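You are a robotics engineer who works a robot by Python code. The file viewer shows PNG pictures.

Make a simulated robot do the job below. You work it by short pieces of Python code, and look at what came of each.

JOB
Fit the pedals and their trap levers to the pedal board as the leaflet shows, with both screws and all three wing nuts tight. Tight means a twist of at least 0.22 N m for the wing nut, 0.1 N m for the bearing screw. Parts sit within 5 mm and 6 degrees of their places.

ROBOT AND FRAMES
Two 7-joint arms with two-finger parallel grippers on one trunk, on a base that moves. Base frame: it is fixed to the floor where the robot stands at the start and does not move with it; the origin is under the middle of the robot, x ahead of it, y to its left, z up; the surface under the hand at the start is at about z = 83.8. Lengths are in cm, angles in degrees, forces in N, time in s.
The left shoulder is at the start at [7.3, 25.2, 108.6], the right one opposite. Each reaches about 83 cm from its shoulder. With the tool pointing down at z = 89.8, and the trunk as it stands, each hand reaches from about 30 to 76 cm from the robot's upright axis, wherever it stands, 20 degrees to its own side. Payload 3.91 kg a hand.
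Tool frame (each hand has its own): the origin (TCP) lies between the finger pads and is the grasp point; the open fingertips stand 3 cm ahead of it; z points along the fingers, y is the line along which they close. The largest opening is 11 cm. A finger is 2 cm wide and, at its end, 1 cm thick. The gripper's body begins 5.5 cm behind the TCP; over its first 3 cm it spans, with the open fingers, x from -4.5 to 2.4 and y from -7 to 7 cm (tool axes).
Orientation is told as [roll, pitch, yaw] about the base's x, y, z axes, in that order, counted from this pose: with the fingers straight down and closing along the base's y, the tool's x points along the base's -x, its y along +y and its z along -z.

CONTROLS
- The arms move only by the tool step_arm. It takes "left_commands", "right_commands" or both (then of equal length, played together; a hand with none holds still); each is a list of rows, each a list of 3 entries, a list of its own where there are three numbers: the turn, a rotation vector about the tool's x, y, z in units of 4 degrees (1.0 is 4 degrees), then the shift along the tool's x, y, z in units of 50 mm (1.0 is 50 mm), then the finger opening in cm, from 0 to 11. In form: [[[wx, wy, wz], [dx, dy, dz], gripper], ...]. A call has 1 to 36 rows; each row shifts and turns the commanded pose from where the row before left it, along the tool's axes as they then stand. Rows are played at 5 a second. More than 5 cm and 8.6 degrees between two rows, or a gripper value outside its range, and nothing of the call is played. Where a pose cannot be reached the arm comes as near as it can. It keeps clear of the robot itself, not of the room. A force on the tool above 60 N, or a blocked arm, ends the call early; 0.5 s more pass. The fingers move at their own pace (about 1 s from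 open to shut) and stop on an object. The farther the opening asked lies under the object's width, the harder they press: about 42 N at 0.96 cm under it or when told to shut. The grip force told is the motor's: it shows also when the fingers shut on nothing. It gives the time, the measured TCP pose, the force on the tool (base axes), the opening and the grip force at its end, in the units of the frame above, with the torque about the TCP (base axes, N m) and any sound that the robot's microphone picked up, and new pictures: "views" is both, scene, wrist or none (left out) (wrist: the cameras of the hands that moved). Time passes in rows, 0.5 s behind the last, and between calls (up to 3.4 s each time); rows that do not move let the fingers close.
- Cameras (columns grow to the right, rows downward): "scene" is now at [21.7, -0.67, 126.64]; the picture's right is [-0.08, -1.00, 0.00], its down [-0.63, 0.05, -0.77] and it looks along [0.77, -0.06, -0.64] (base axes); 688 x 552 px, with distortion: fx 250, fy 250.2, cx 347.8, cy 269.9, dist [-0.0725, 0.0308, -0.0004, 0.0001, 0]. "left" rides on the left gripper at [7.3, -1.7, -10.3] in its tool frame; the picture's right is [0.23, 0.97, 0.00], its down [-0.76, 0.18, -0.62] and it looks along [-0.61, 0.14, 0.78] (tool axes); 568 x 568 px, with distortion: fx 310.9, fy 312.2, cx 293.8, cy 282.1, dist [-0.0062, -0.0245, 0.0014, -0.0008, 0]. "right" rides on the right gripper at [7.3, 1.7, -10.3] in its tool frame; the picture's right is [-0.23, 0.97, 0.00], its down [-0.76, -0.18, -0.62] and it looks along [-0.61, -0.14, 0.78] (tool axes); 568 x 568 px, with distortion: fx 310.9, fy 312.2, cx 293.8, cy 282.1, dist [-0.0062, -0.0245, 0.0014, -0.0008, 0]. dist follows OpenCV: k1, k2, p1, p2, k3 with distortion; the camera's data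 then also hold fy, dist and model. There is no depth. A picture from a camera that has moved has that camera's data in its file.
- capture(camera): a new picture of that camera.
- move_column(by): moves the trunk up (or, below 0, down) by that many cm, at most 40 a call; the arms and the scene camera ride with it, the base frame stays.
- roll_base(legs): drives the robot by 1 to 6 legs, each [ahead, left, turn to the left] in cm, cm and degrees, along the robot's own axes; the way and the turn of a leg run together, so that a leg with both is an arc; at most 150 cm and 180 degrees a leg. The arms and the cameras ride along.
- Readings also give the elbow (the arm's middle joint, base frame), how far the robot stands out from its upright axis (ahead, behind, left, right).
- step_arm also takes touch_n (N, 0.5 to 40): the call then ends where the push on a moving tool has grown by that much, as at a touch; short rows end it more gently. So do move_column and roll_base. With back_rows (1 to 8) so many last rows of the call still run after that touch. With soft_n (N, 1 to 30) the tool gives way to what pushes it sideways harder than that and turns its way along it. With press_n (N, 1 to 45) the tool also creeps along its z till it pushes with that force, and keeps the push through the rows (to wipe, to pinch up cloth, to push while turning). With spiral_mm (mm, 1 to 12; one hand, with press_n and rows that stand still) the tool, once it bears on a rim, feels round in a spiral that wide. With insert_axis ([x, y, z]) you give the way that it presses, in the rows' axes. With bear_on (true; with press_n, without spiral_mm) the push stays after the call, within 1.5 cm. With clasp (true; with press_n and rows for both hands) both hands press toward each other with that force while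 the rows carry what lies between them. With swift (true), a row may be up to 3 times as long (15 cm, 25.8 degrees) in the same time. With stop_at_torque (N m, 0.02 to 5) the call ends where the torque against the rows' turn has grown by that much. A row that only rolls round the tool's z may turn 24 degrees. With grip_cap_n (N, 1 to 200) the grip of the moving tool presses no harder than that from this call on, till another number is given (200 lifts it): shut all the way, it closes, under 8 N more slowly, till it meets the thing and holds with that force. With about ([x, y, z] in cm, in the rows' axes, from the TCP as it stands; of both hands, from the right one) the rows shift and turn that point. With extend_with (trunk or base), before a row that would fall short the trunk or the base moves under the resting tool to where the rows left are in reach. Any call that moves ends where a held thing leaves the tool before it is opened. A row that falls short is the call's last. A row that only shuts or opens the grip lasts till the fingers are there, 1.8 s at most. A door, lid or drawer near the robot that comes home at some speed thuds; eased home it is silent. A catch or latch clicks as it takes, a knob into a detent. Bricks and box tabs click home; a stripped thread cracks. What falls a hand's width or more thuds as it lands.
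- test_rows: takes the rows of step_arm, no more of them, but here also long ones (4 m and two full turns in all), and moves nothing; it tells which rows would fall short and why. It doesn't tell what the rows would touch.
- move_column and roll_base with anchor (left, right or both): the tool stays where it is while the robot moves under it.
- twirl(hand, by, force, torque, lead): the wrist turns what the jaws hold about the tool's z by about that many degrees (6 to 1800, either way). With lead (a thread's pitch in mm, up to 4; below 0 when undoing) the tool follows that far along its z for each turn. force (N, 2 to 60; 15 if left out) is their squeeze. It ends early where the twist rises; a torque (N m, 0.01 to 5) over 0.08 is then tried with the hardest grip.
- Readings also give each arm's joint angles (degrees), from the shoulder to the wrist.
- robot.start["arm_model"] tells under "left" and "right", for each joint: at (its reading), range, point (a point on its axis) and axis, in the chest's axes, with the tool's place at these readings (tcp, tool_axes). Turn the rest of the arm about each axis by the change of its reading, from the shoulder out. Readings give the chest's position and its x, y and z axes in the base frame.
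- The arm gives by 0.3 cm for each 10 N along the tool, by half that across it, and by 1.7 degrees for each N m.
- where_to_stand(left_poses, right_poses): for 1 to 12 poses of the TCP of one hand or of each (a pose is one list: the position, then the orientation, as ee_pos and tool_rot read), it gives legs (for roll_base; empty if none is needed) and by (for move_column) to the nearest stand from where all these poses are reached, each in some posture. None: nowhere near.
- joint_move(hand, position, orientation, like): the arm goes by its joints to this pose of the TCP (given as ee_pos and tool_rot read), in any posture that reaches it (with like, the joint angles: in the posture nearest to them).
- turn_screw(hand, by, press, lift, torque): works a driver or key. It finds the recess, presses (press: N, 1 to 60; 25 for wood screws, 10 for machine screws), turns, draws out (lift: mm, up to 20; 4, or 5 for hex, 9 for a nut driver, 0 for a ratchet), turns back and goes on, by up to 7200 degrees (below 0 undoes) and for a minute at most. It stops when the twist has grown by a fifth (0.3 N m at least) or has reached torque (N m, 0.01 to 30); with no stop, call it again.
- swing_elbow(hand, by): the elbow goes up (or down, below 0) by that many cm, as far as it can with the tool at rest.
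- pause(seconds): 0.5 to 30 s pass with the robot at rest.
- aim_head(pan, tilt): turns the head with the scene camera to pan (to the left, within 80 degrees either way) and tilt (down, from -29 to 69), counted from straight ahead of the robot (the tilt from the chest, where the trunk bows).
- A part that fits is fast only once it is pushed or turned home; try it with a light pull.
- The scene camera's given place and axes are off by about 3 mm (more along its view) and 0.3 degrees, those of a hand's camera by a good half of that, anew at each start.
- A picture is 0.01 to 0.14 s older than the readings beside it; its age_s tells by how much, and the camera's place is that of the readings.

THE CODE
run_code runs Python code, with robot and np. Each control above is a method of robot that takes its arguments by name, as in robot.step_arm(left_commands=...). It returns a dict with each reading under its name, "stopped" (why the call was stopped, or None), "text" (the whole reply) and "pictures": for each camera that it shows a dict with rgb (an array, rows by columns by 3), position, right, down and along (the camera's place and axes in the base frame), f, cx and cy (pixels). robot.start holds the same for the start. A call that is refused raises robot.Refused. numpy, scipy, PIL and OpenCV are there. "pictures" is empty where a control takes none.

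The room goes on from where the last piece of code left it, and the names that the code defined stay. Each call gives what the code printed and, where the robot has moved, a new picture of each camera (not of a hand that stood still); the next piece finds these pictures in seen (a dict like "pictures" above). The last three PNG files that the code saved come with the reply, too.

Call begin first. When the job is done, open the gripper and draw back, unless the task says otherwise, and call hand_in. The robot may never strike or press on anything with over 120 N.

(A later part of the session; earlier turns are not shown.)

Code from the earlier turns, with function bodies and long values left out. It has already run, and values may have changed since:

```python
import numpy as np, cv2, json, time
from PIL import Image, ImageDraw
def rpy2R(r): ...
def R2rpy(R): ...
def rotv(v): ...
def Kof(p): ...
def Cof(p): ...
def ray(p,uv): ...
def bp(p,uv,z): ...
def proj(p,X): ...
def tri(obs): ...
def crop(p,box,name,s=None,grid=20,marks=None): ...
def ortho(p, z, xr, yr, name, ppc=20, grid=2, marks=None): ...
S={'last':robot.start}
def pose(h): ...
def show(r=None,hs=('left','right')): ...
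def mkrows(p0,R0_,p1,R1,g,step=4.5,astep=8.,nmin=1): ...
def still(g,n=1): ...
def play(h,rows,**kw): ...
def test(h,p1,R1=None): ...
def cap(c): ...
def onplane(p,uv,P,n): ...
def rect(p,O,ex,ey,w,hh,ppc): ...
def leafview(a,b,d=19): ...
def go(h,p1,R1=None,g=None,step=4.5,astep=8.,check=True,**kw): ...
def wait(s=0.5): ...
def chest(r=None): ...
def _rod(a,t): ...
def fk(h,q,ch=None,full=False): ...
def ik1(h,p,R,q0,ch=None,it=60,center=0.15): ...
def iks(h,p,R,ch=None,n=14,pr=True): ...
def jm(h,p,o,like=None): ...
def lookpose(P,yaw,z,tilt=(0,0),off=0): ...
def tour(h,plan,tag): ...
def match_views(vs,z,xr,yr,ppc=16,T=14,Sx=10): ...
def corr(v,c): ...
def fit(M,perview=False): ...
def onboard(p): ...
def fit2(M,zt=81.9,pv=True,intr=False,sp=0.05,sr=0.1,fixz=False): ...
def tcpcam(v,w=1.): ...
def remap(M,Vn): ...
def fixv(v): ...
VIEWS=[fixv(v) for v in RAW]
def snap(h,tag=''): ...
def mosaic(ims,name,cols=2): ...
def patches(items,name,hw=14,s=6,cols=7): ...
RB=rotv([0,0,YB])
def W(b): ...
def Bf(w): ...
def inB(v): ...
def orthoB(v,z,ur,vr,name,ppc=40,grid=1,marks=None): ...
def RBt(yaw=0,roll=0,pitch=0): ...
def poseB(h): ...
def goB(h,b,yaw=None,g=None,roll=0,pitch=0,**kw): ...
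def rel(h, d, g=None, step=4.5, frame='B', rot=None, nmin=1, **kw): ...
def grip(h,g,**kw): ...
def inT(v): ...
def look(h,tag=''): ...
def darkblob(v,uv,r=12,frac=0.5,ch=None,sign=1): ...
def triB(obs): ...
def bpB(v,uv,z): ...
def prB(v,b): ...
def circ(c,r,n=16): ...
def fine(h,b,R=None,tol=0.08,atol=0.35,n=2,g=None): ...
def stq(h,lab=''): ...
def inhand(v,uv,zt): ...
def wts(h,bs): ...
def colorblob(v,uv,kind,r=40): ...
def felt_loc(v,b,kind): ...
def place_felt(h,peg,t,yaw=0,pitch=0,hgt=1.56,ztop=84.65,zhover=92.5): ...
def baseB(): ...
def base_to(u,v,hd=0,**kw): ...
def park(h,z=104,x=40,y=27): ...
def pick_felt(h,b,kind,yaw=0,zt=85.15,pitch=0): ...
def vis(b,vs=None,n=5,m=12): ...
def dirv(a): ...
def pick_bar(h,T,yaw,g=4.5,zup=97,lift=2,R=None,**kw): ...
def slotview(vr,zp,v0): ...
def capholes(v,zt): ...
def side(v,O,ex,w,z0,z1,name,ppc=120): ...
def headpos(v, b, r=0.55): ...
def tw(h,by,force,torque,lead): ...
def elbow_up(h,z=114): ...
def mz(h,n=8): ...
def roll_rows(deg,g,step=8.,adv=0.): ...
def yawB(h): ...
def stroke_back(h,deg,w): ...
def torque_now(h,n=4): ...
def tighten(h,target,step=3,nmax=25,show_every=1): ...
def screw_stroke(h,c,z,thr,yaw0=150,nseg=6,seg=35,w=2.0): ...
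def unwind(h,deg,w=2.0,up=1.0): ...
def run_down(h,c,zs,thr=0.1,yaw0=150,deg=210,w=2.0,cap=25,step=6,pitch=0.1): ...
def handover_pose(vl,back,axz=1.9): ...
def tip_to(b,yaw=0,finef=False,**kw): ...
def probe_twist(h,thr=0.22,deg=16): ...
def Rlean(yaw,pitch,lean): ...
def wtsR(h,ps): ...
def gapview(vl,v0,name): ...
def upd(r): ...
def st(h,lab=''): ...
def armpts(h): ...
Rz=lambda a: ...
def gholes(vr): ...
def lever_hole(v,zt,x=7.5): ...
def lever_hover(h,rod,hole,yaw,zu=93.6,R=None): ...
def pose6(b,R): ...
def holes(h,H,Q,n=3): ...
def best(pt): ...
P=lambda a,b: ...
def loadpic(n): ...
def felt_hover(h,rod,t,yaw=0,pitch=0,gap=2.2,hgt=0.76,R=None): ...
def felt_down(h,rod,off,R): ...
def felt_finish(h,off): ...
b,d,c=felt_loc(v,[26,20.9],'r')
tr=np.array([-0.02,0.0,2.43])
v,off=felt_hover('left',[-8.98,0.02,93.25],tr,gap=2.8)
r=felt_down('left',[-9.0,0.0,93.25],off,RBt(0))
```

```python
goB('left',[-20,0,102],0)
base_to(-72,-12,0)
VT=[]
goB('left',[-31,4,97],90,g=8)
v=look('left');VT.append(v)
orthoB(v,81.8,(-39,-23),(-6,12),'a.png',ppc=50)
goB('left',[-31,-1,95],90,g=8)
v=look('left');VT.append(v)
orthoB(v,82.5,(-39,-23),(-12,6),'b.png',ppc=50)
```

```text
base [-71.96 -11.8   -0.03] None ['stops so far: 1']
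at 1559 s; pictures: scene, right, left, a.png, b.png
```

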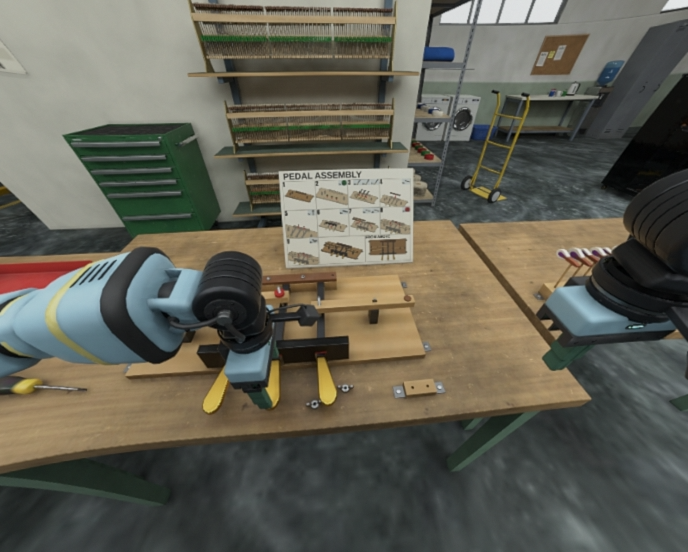

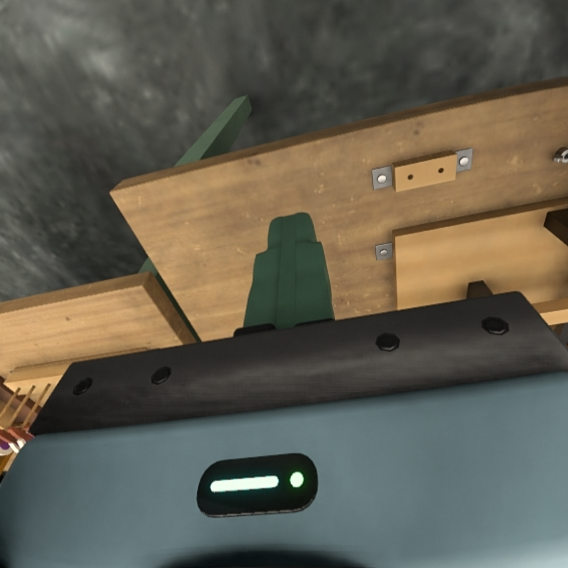

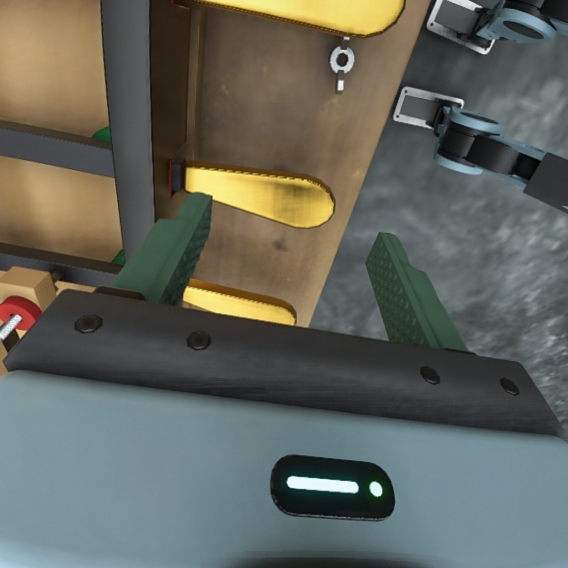

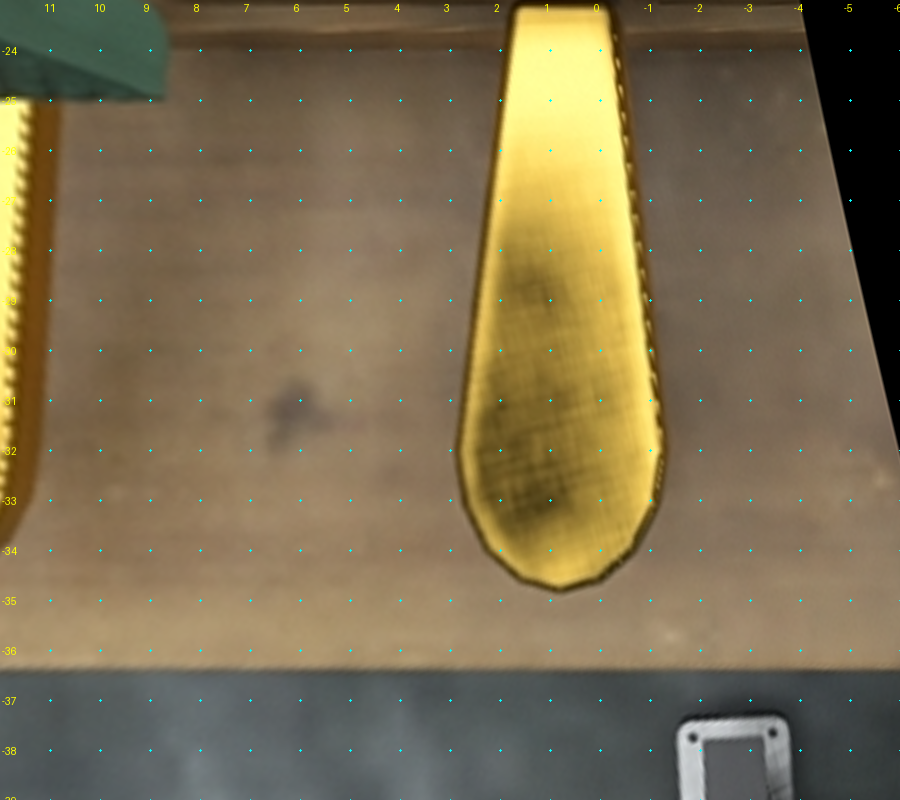

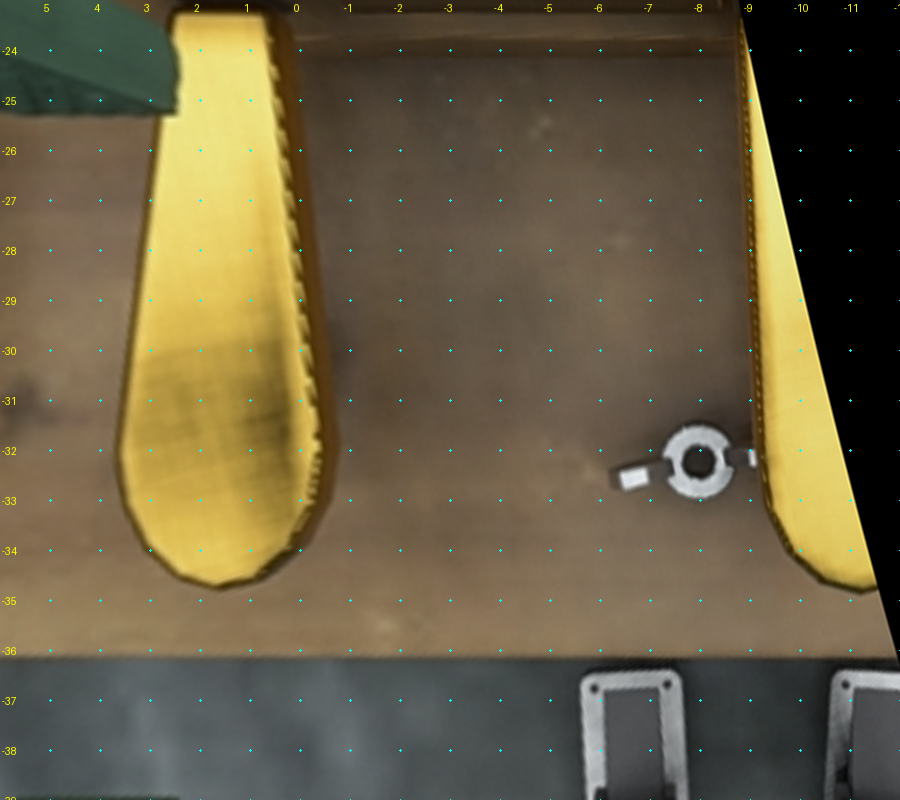

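```python
goB('left',[-33,3,100],90,g=4)
goB('left',[-30,5,100],180)
base_to(-98,-12,0);st('left')
RH=Rlean(180,0,85);print(RB.T@RH)
print(S['last']['left_joint angles'])
print(test('left',W([-48,1,90]),RH))
o=iks('left',W([-33,1,83.2]),RH)
```

```text
base [-98.1  -12.48   0.17] None ['stops so far: 1']
 l B [-56.06   4.8   99.88] [   0.3    0.2 -179.9] F [-0.1 -0.4 -0.2] M [-0.    0.02 -0.01] w 3.98 g 0.1 
[[ 0.09 -0.    1.  ]
 [-0.   -1.   -0.  ]
 [ 1.   -0.   -0.09]]
[110.3, 43.6, -80.5, 119.9, -89.2, 97.0, 76.0]
left hand would fall short: row 4 (row 4: joint 3, 5 at its end (1 is at the shoulder); short by 3.4 cm and 21.0 degrees; another posture of the arm reaches the last pose; with extend_with the robot looks for a place from which the rows are in reach)
   margin 48 [ 71.  25. -81.  81. -42. -58. -75.] elbow [-4. -6. 95.]
   margin 41 [ 53.  18. -51.  81. -52. -43. -92.] elbow [-10.  -9.  89.]
at 1566 s; pictures: scene, right, left
```

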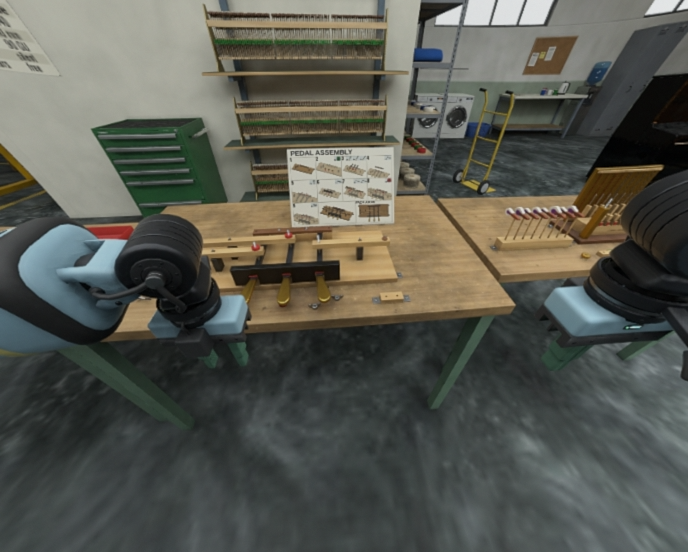

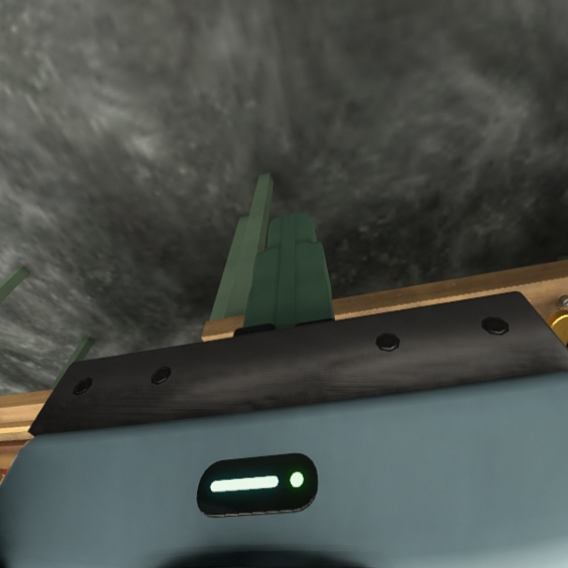

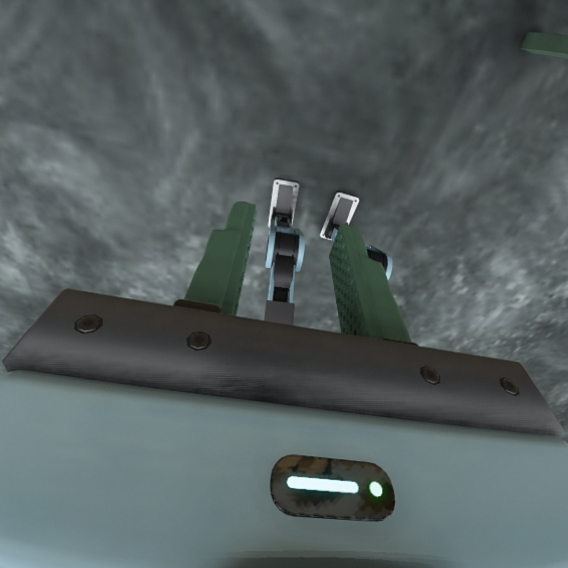

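```python
QL_down=S['last']['left_joint angles']
base_to(-112,-12,0)
o=iks('left',W([-58,1,98]),RH)
r=jm('left',W([-58,1,98]),RH,like=[80,40,-85,105,-45,-60,-75]);st('left');print(S['last']['left_joint angles'],armpts('left'))
```

```text
base [-112.03  -11.63   -0.03] None ['stops so far: 1']
   margin 21 [  54.   30.  -55.  123.  -33.  -72. -114.] elbow [-24.  -1.  91.]
   margin 0 [ 22. -23. -10. 123. -18. -37. 172.] elbow [-42. -27.  86.]
 l B [-58.08   0.96  98.02] [   2.9   85.1 -177.5] F [0.2 0.9 0.5] M [-0.01  0.01 -0.04] w 3.98 g 0.0 
[83.5, 37.9, -88.9, 123.1, -25.2, -85.1, -88.5] (array([-106.22,   13.43,  116.25]), array([-82.01,  31.49, 101.95]), array([-77.  ,   1.13,  99.56]))
at 1573 s; pictures: scene, right, left
```

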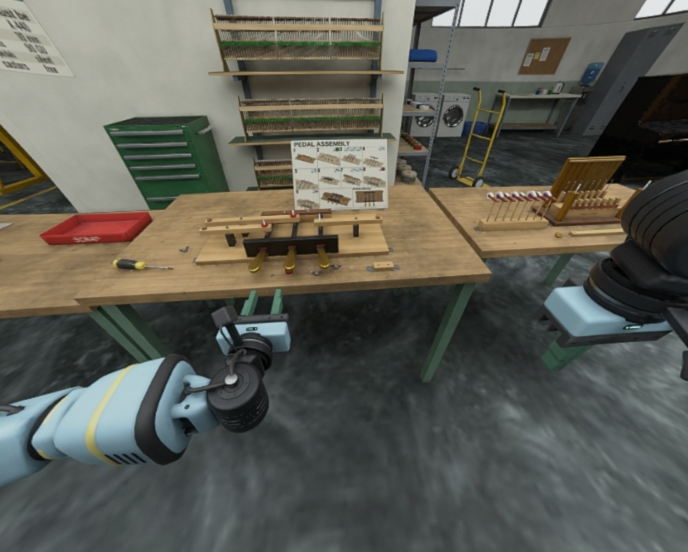

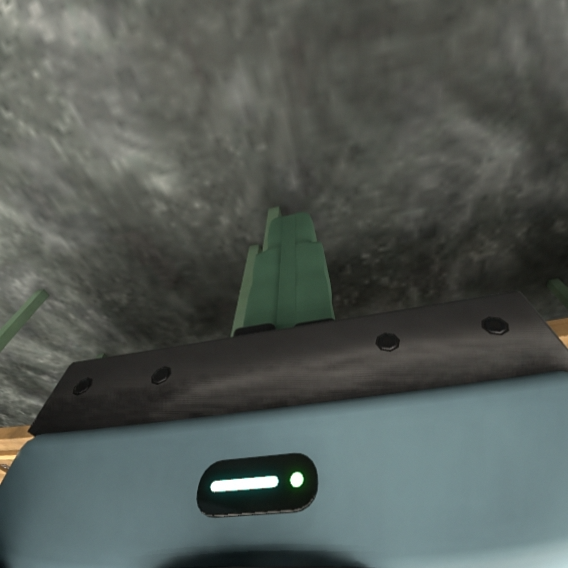

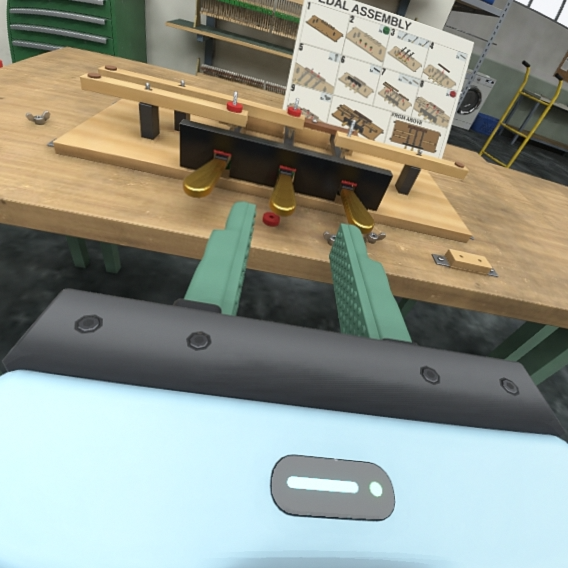

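```python
base_to(-101,-12,0)
go('left',W([-44,1,90]),RH,g=4.2,step=3)
v1=look('left')
go('left',W([-42,1,84.2]),RH,g=4.2,step=2)
v=look('left');st('left');print(armpts('left'))
crop(v,(200,100,400,280),'a.png',s=5,marks=[prB(v,[-30.1,1,82.56]),prB(v,[-34.4,0,85.1]),prB(v,[-36.35,1,81.8])])
print(test('left',W([-32.7,1,83.2]),RH))
```

```text
base [-100.72  -12.53   -0.13] None ['stops so far: 1']
 l B [-42.2    1.05  84.03] [   3.1   85.  -176.8] F [ 0.3 -0.7 -0.4] M [-0.03 -0.03  0.  ] w 4.14 g 0.0 
(array([-95.32,  13.  , 116.18]), array([-72.18,  27.5 ,  96.93]), array([-61.13,   0.98,  85.65]))
every row is in reach
at 1578 s; pictures: scene, right, left, a.png
```

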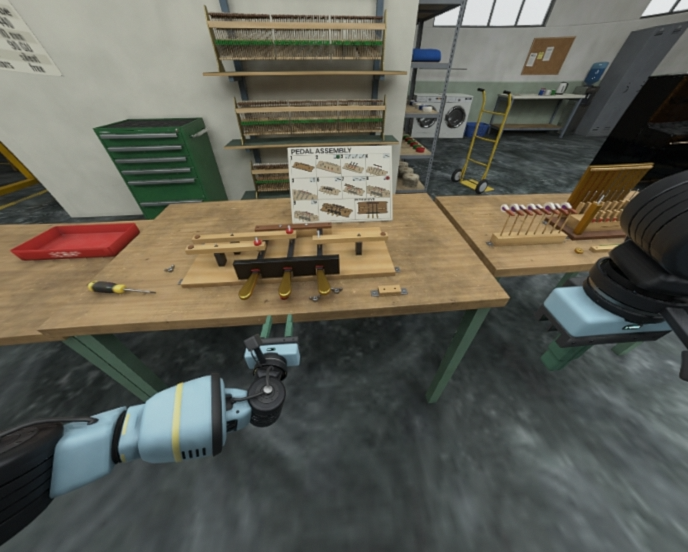

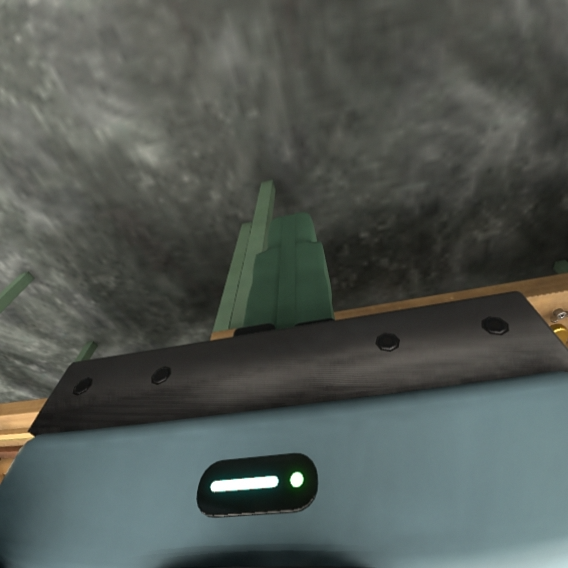

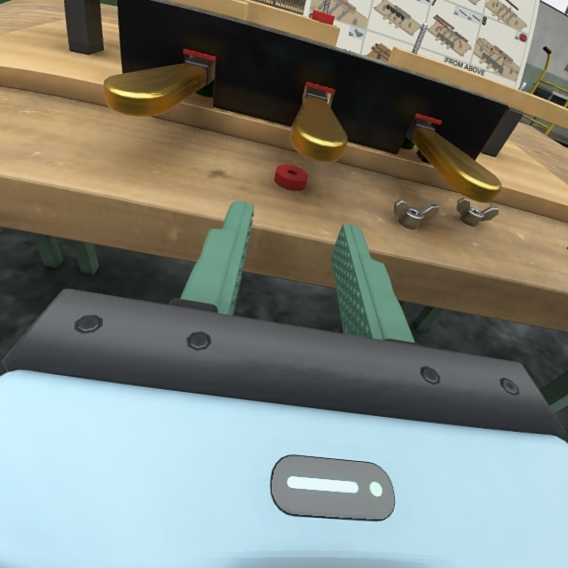

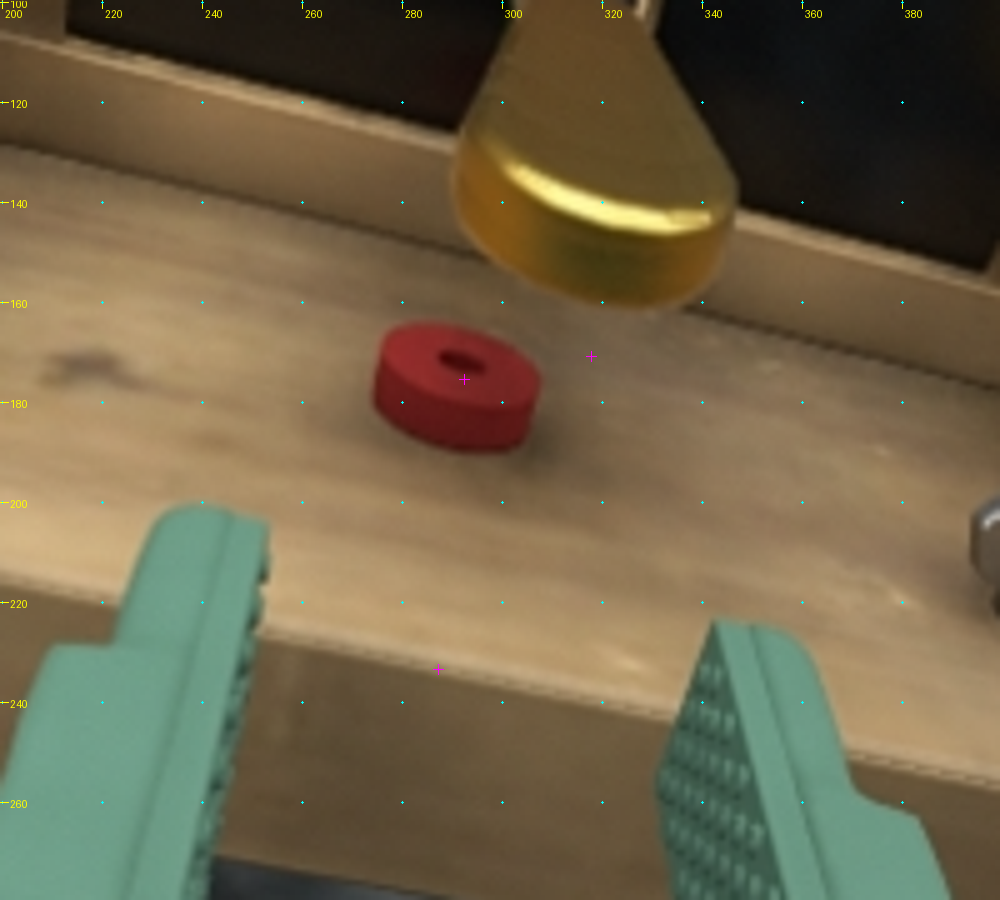

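```python
va=v
def redc(v,b):
    p=prB(v,b);q,n=colorblob(v,p,'r',r=30);return q
r=go('left',W([-37.5,1,83.6]),RH,step=0.5,touch_n=4)
v=fine('left',[-37.5,1,83.6],RH);st('left');vb=v
obs=[(x,redc(x,[-30.1,1,82.2])) for x in (v1,va,vb)]
print(triB(obs),[bpB(x,q,82.19) for x,q in obs])
crop(v,(200,120,400,300),'a.png',s=5,marks=[prB(v,[-30.1,1,82.56]),prB(v,[-34.4,0,85.1]),prB(v,[-36.35,1,81.8])])
```

```text
l B [-37.41   1.02  83.65] [ -2.8  85.1 177.2] F [-0.5 -0.6  0.7] M [-0.01 -0.    0.02] w 4.14 g 0.1 
(array([-29.56,   1.04,  82.17]), [[0.5, 0.2], [0.2, -0.1], [-0.9, -0.1]]) [array([-29.58,   1.1 ,  82.19]), array([-29.64,   1.06,  82.19]), array([-29.59,   0.99,  82.19])]
at 1582 s; pictures: scene, left, a.png
```

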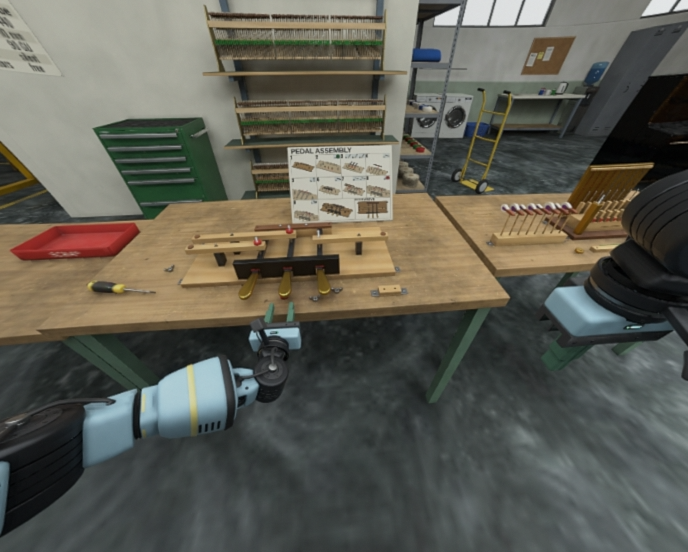

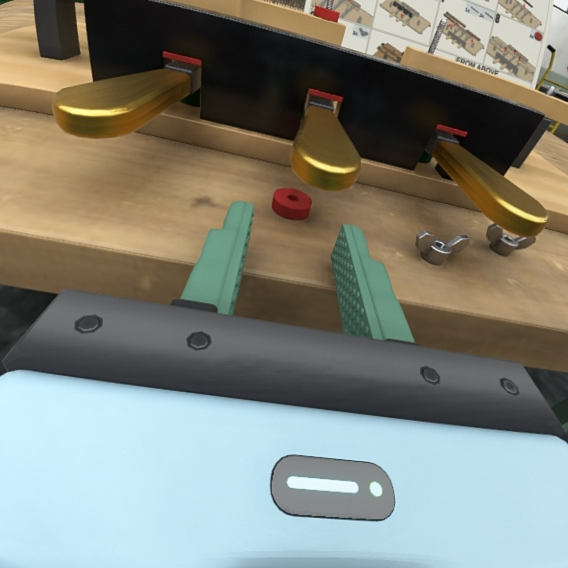

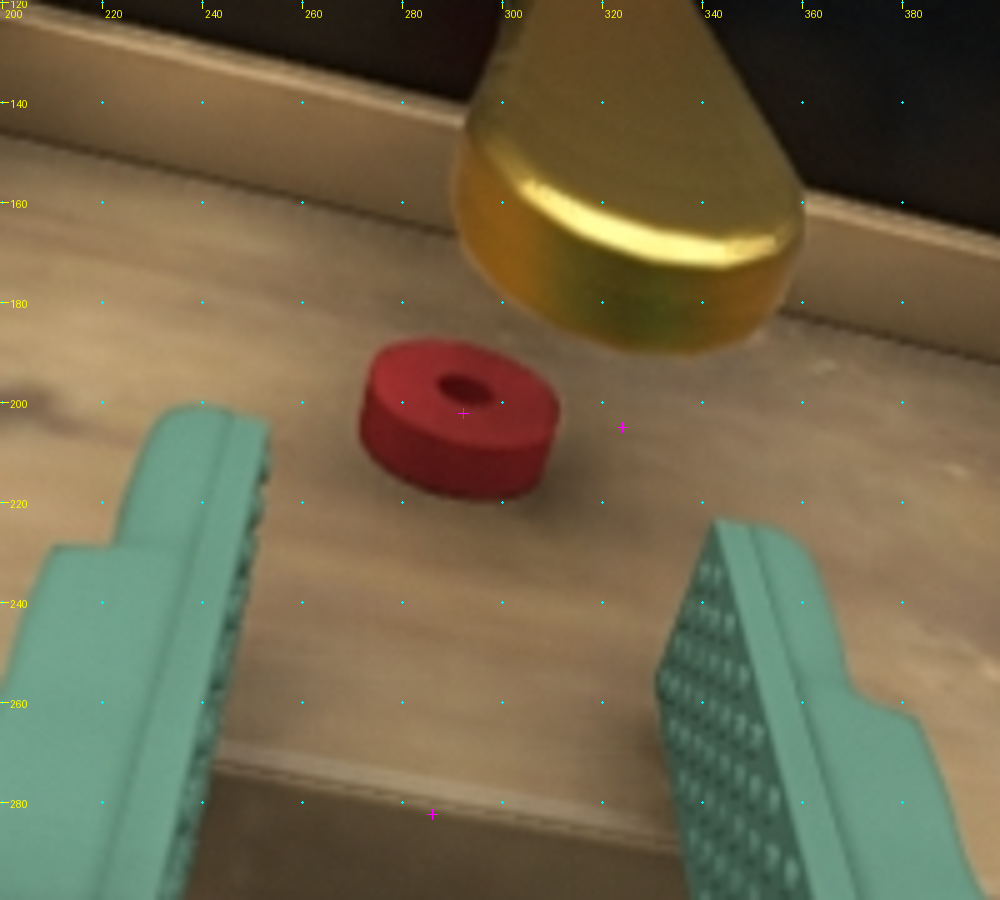

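```python
r=go('left',W([-32.05,1.03,83.6]),RH,step=0.35,touch_n=4);st('left')
if not r['stopped']:
    r=rel('left',[0,0,83.25-poseB('left')[0][2]],step=0.08,touch_n=3)
    v=look('left');st('left');print(Bf(v['tcp']))
    crop(v,(200,160,400,340),'a.png',s=5)
```

```text
l B [-32.1    0.99  83.66] [   3.    85.1 -177. ] F [0.6 0.5 0.8] M [-0.01 -0.   -0.01] w 4.14 g 0.0 
 l B [-32.14   1.01  83.28] [   1.8   85.3 -178.1] F [1.1 0.3 3.7] M [ 0.07 -0.05  0.03] w 4.14 g 0.2 
[-32.15   1.09  83.3 ]
at 1588 s; pictures: scene, left, a.png
```

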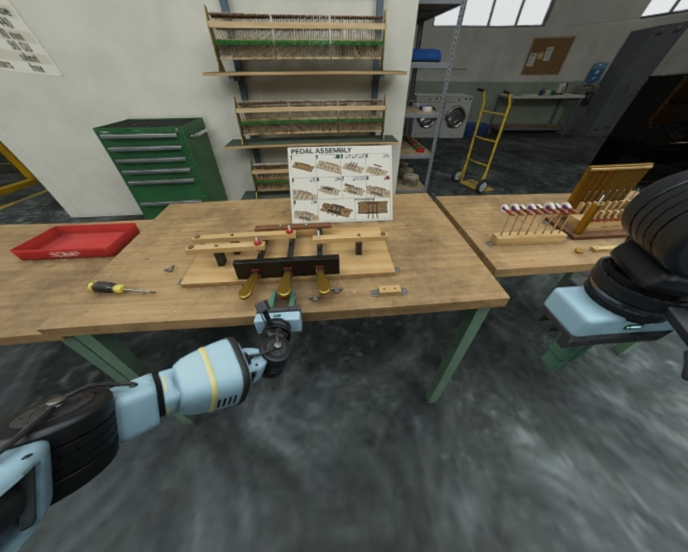

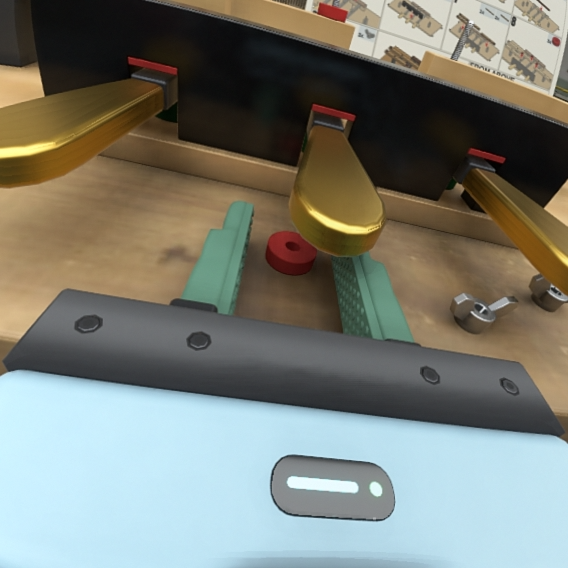

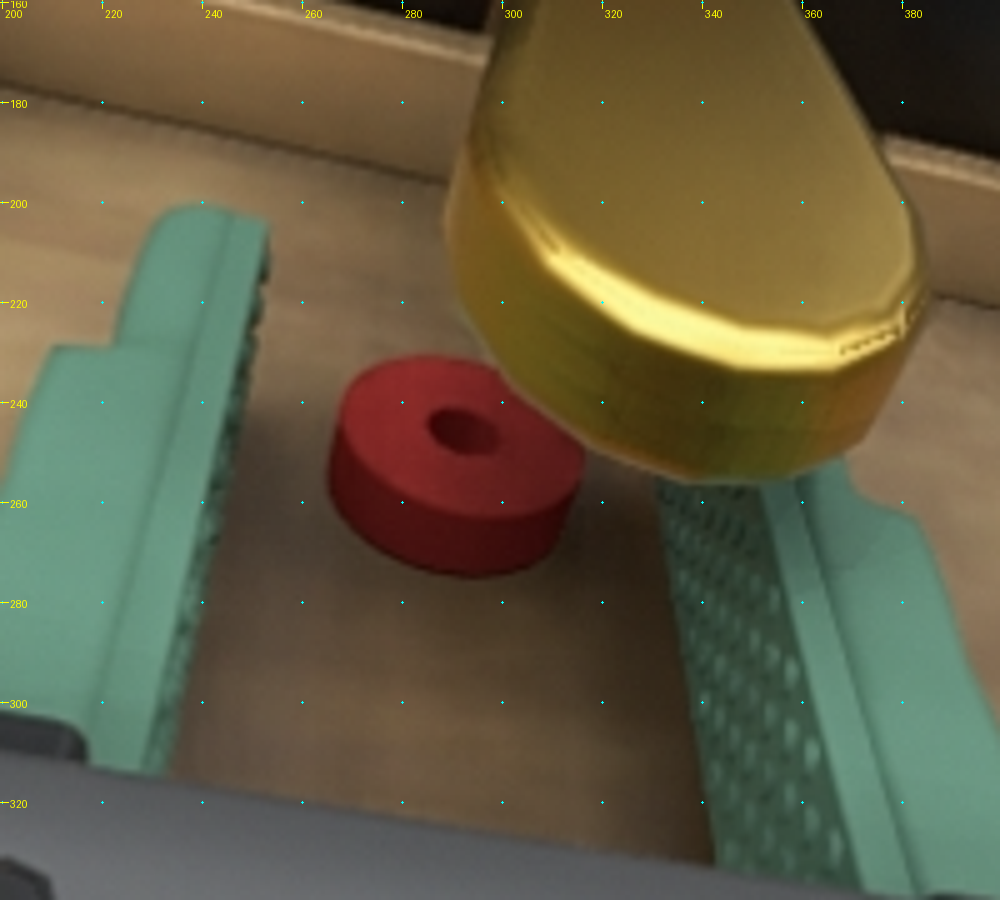

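```python
rel('left',[0,0,0.15])
grip('left',0,grip_cap_n=12);v=look('left');st('left')
crop(v,(200,160,400,340),'b.png',s=4)
if 2.0<S['last']['left_grip_width']<2.5:
    rel('left',[0,0,0.25],step=0.15)
    r=rel('left',[-0.3,4.4,0],step=0.5,touch_n=4);st('left')
    r=rel('left',[0,0,-0.3],step=0.07,touch_n=2.5);st('left')
    grip('left',3.6)
    rel('left',[0,0,0.3]);r=rel('left',[-7,0,0.3],step=0.8,touch_n=5)
    v=look('left');st('left');print(bpB(v,redc(v,[-29.9,5.4,82.2]),82.19))
```

```text
l B [-32.06   1.12  83.25] [   3.2   85.2 -176.9] F [ 0.8  0.3 -0.2] M [-0.01  0.03 -0.02] w 2.33 g 10.5 
 l B [-32.38   5.46  83.69] [   3.3   84.9 -176.7] F [ 0.7  0.3 -0.2] M [ 0.02 -0.01  0.01] w 2.33 g 11.4 
 l B [-32.4   5.4  83.4] [   3.2   85.  -176.7] F [-0.   0.1  1.5] M [-0.02 -0.03  0.02] w 2.33 g 11.3 
 l B [-39.37   5.44  83.98] [   2.5   84.6 -177.5] F [-0.8 -1.2 -0.2] M [-0.    0.01 -0.02] w 3.64 g 0.0 
[-29.71   5.41  82.19]
at 1599 s; pictures: scene, left, b.png
```

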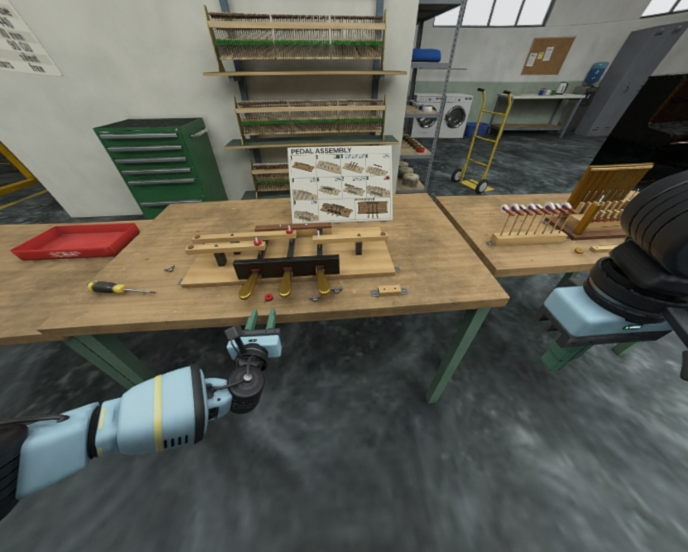

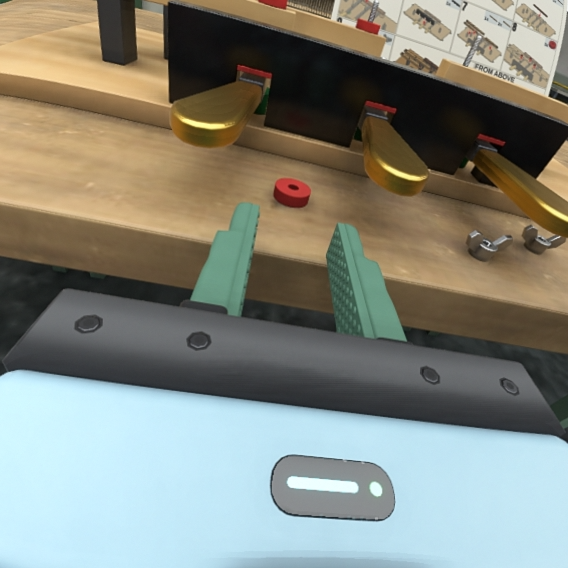

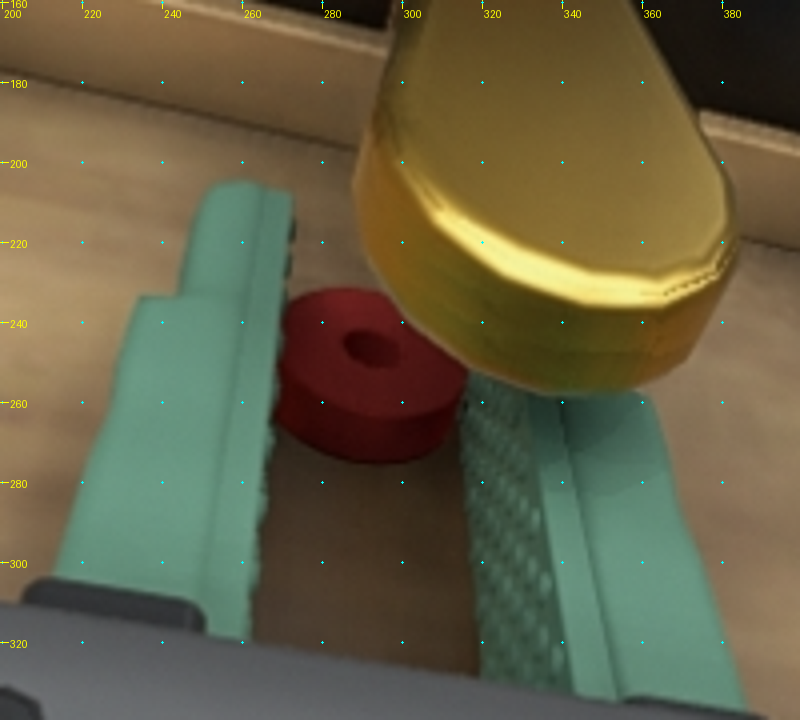

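```python
go('left',W([-42,5.4,84.5]),RH,g=8,step=2)
go('left',W([-42,-9.7,84.5]),RH,step=3)
v=fine('left',[-39.5,-9.7,83.8],RH);st('left');VN=[v]
I1=side(v,[-32.2,-4.5],[0,-1,0],9,81,88,'a.png',ppc=120)
go('left',W([-39.5,-14,83.8]),RH,step=2);v=look('left');VN.append(v)
I2=side(v,[-29.4,-9],[0,-1,0],9,81,88,'b.png',ppc=120)
```

```text
l B [-39.48  -9.79  83.75] [ -1.1  84.8 179.3] F [ 0.2 -0.4 -0.2] M [-0.05  0.01  0.02] w 8.05 g 0.0
at 1607 s; pictures: scene, left, a.png, b.png
```

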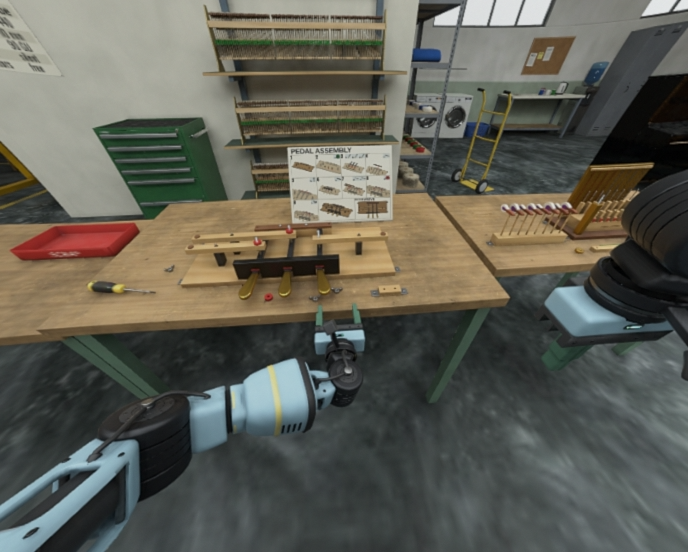

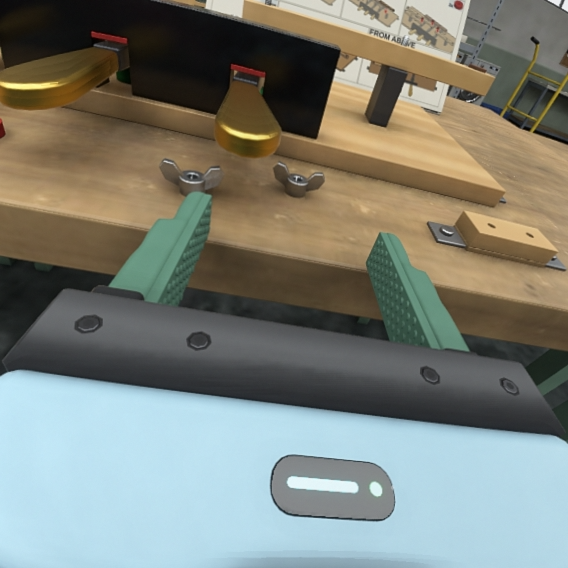

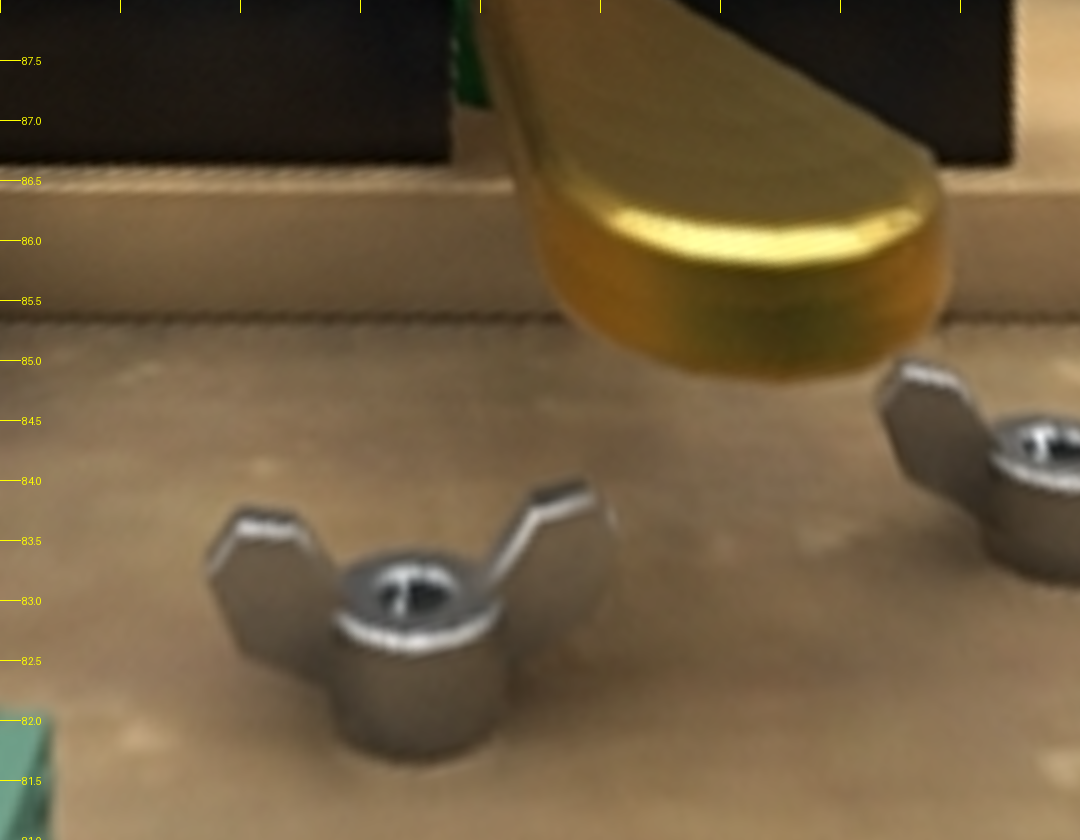

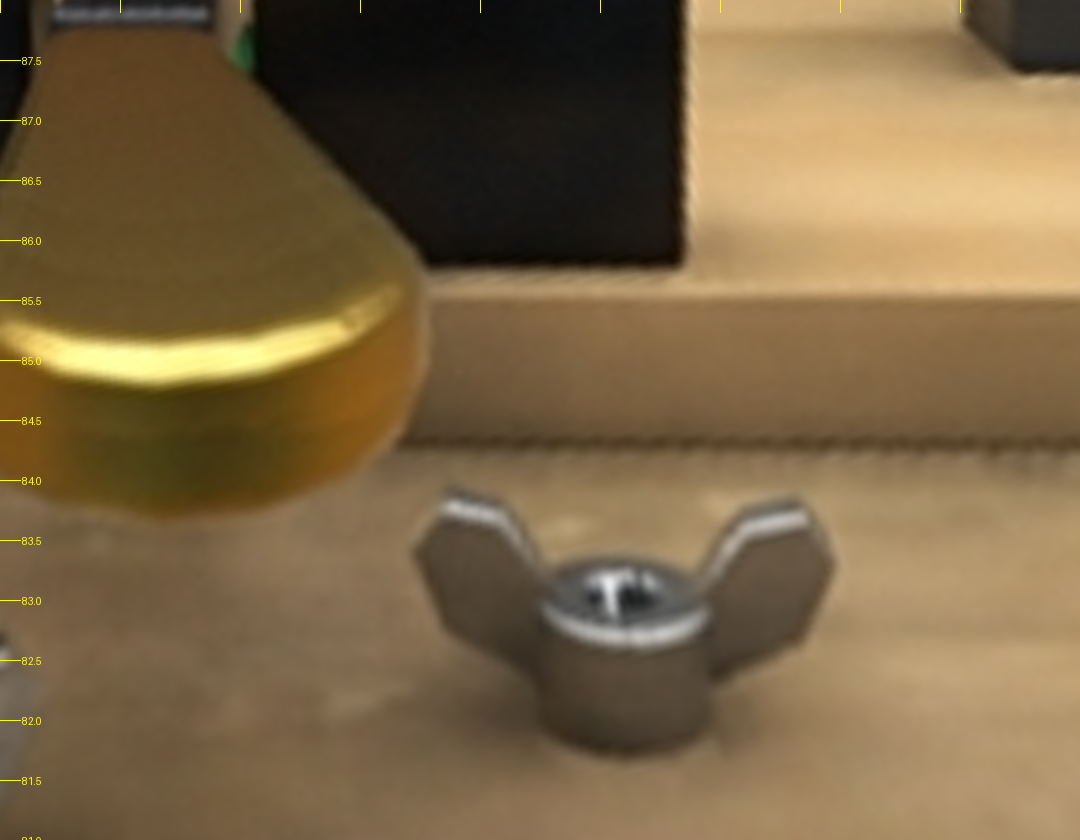

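```python
go('left',W([-39.5,-7.95,83.6]),RH,g=5.2,step=2)
v=fine('left',[-39.0,-7.95,83.55],RH);st('left')
r=go('left',W([-34.3,-7.95,83.5]),RH,step=0.35,touch_n=3);v=look('left');st('left')
crop(v,(200,160,400,340),'a.png',s=5)
```

```text
l B [-38.98  -8.04  83.54] [ -2.1  85.  178.1] F [-1.1  0.2 -0.5] M [ 0.04 -0.02 -0.05] w 5.65 g 0.1 
 l B [-34.35  -7.81  83.55] [ -2.1  85.3 177.8] F [ 0.   0.  -1.6] M [ 0.01 -0.02  0.  ] w 5.69 g 0.0
at 1615 s; pictures: scene, left, a.png
```

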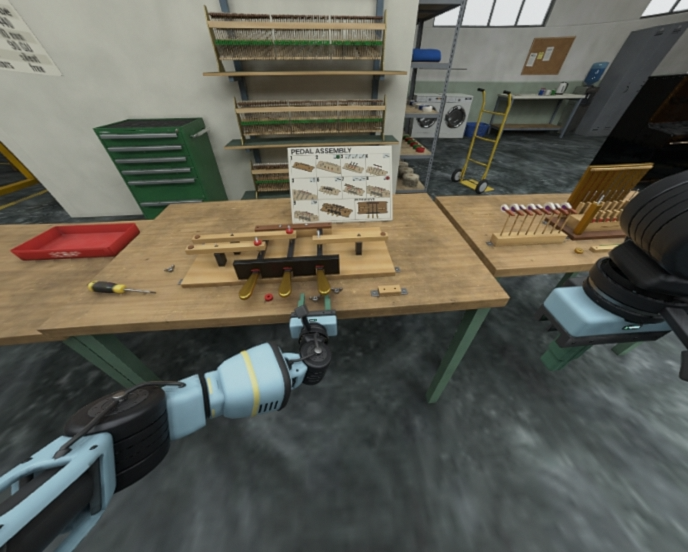

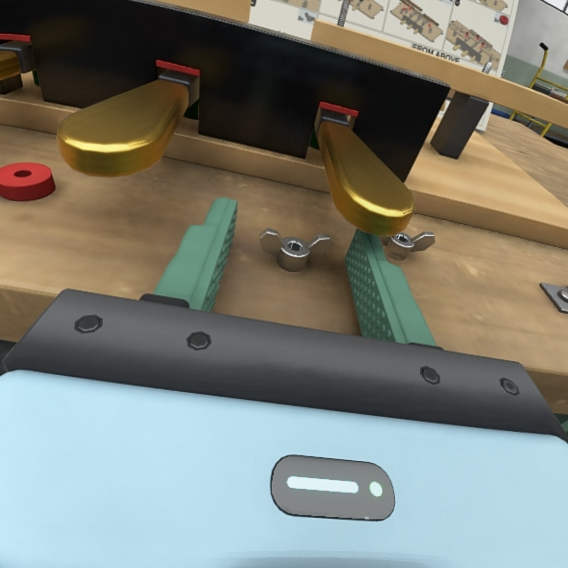

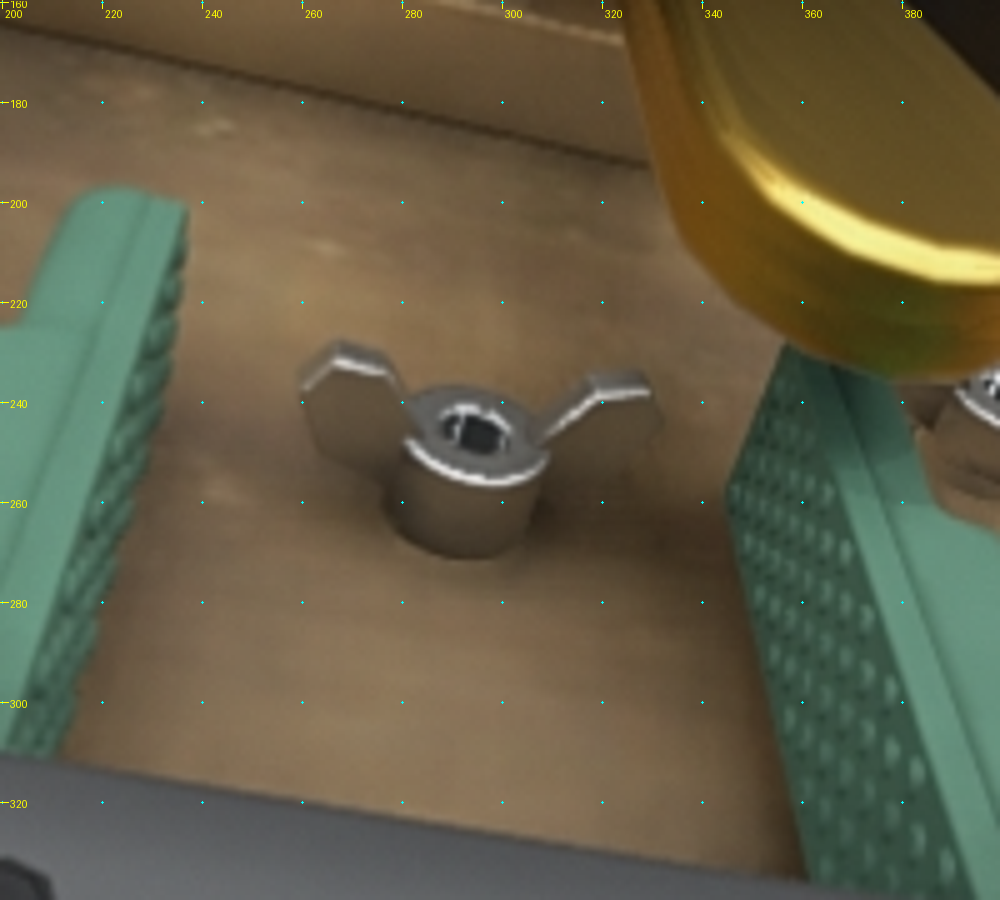

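```python
grip('left',0,grip_cap_n=10);v=look('left');st('left')
crop(v,(200,160,400,340),'b.png',s=4)
if 3.0<S['last']['left_grip_width']<3.7:
    rel('left',[0,0,0.15],step=0.15)
    r=rel('left',[1.0,2.6,0],step=0.4,touch_n=4);st('left')
    r=rel('left',[0,0,-0.2],step=0.05,touch_n=2);st('left')
    grip('left',5.0)
    r=rel('left',[-8,0,0.4],step=0.8,touch_n=5)
    v=look('left');st('left')
    side(v,[-31.2,-1],[0,-1,0],9,81,88,'a.png',ppc=100)
```

```text
l B [-34.35  -7.81  83.57] [ -2.   85.3 177.8] F [-0.3  0.5  0.5] M [ 0.01 -0.01  0.02] w 3.47 g 11.3 
 l B [-33.33  -5.29  83.69] [ -2.   85.3 178. ] F [ 0.  -0.2  0.4] M [0.02 0.02 0.  ] w 3.47 g 11.3 
 l B [-33.49  -5.29  83.55] [ -2.4  85.3 177.7] F [ 0.3 -0.7  0. ] M [-0.    0.01  0.02] w 3.47 g 10.9 
 l B [-41.3   -5.2   84.08] [   1.3   85.3 -178.6] F [ 0.2 -0.3 -0.1] M [ 0.   -0.02 -0.01] w 5.01 g 0.1
at 1625 s; pictures: scene, left, b.png, a.png
```

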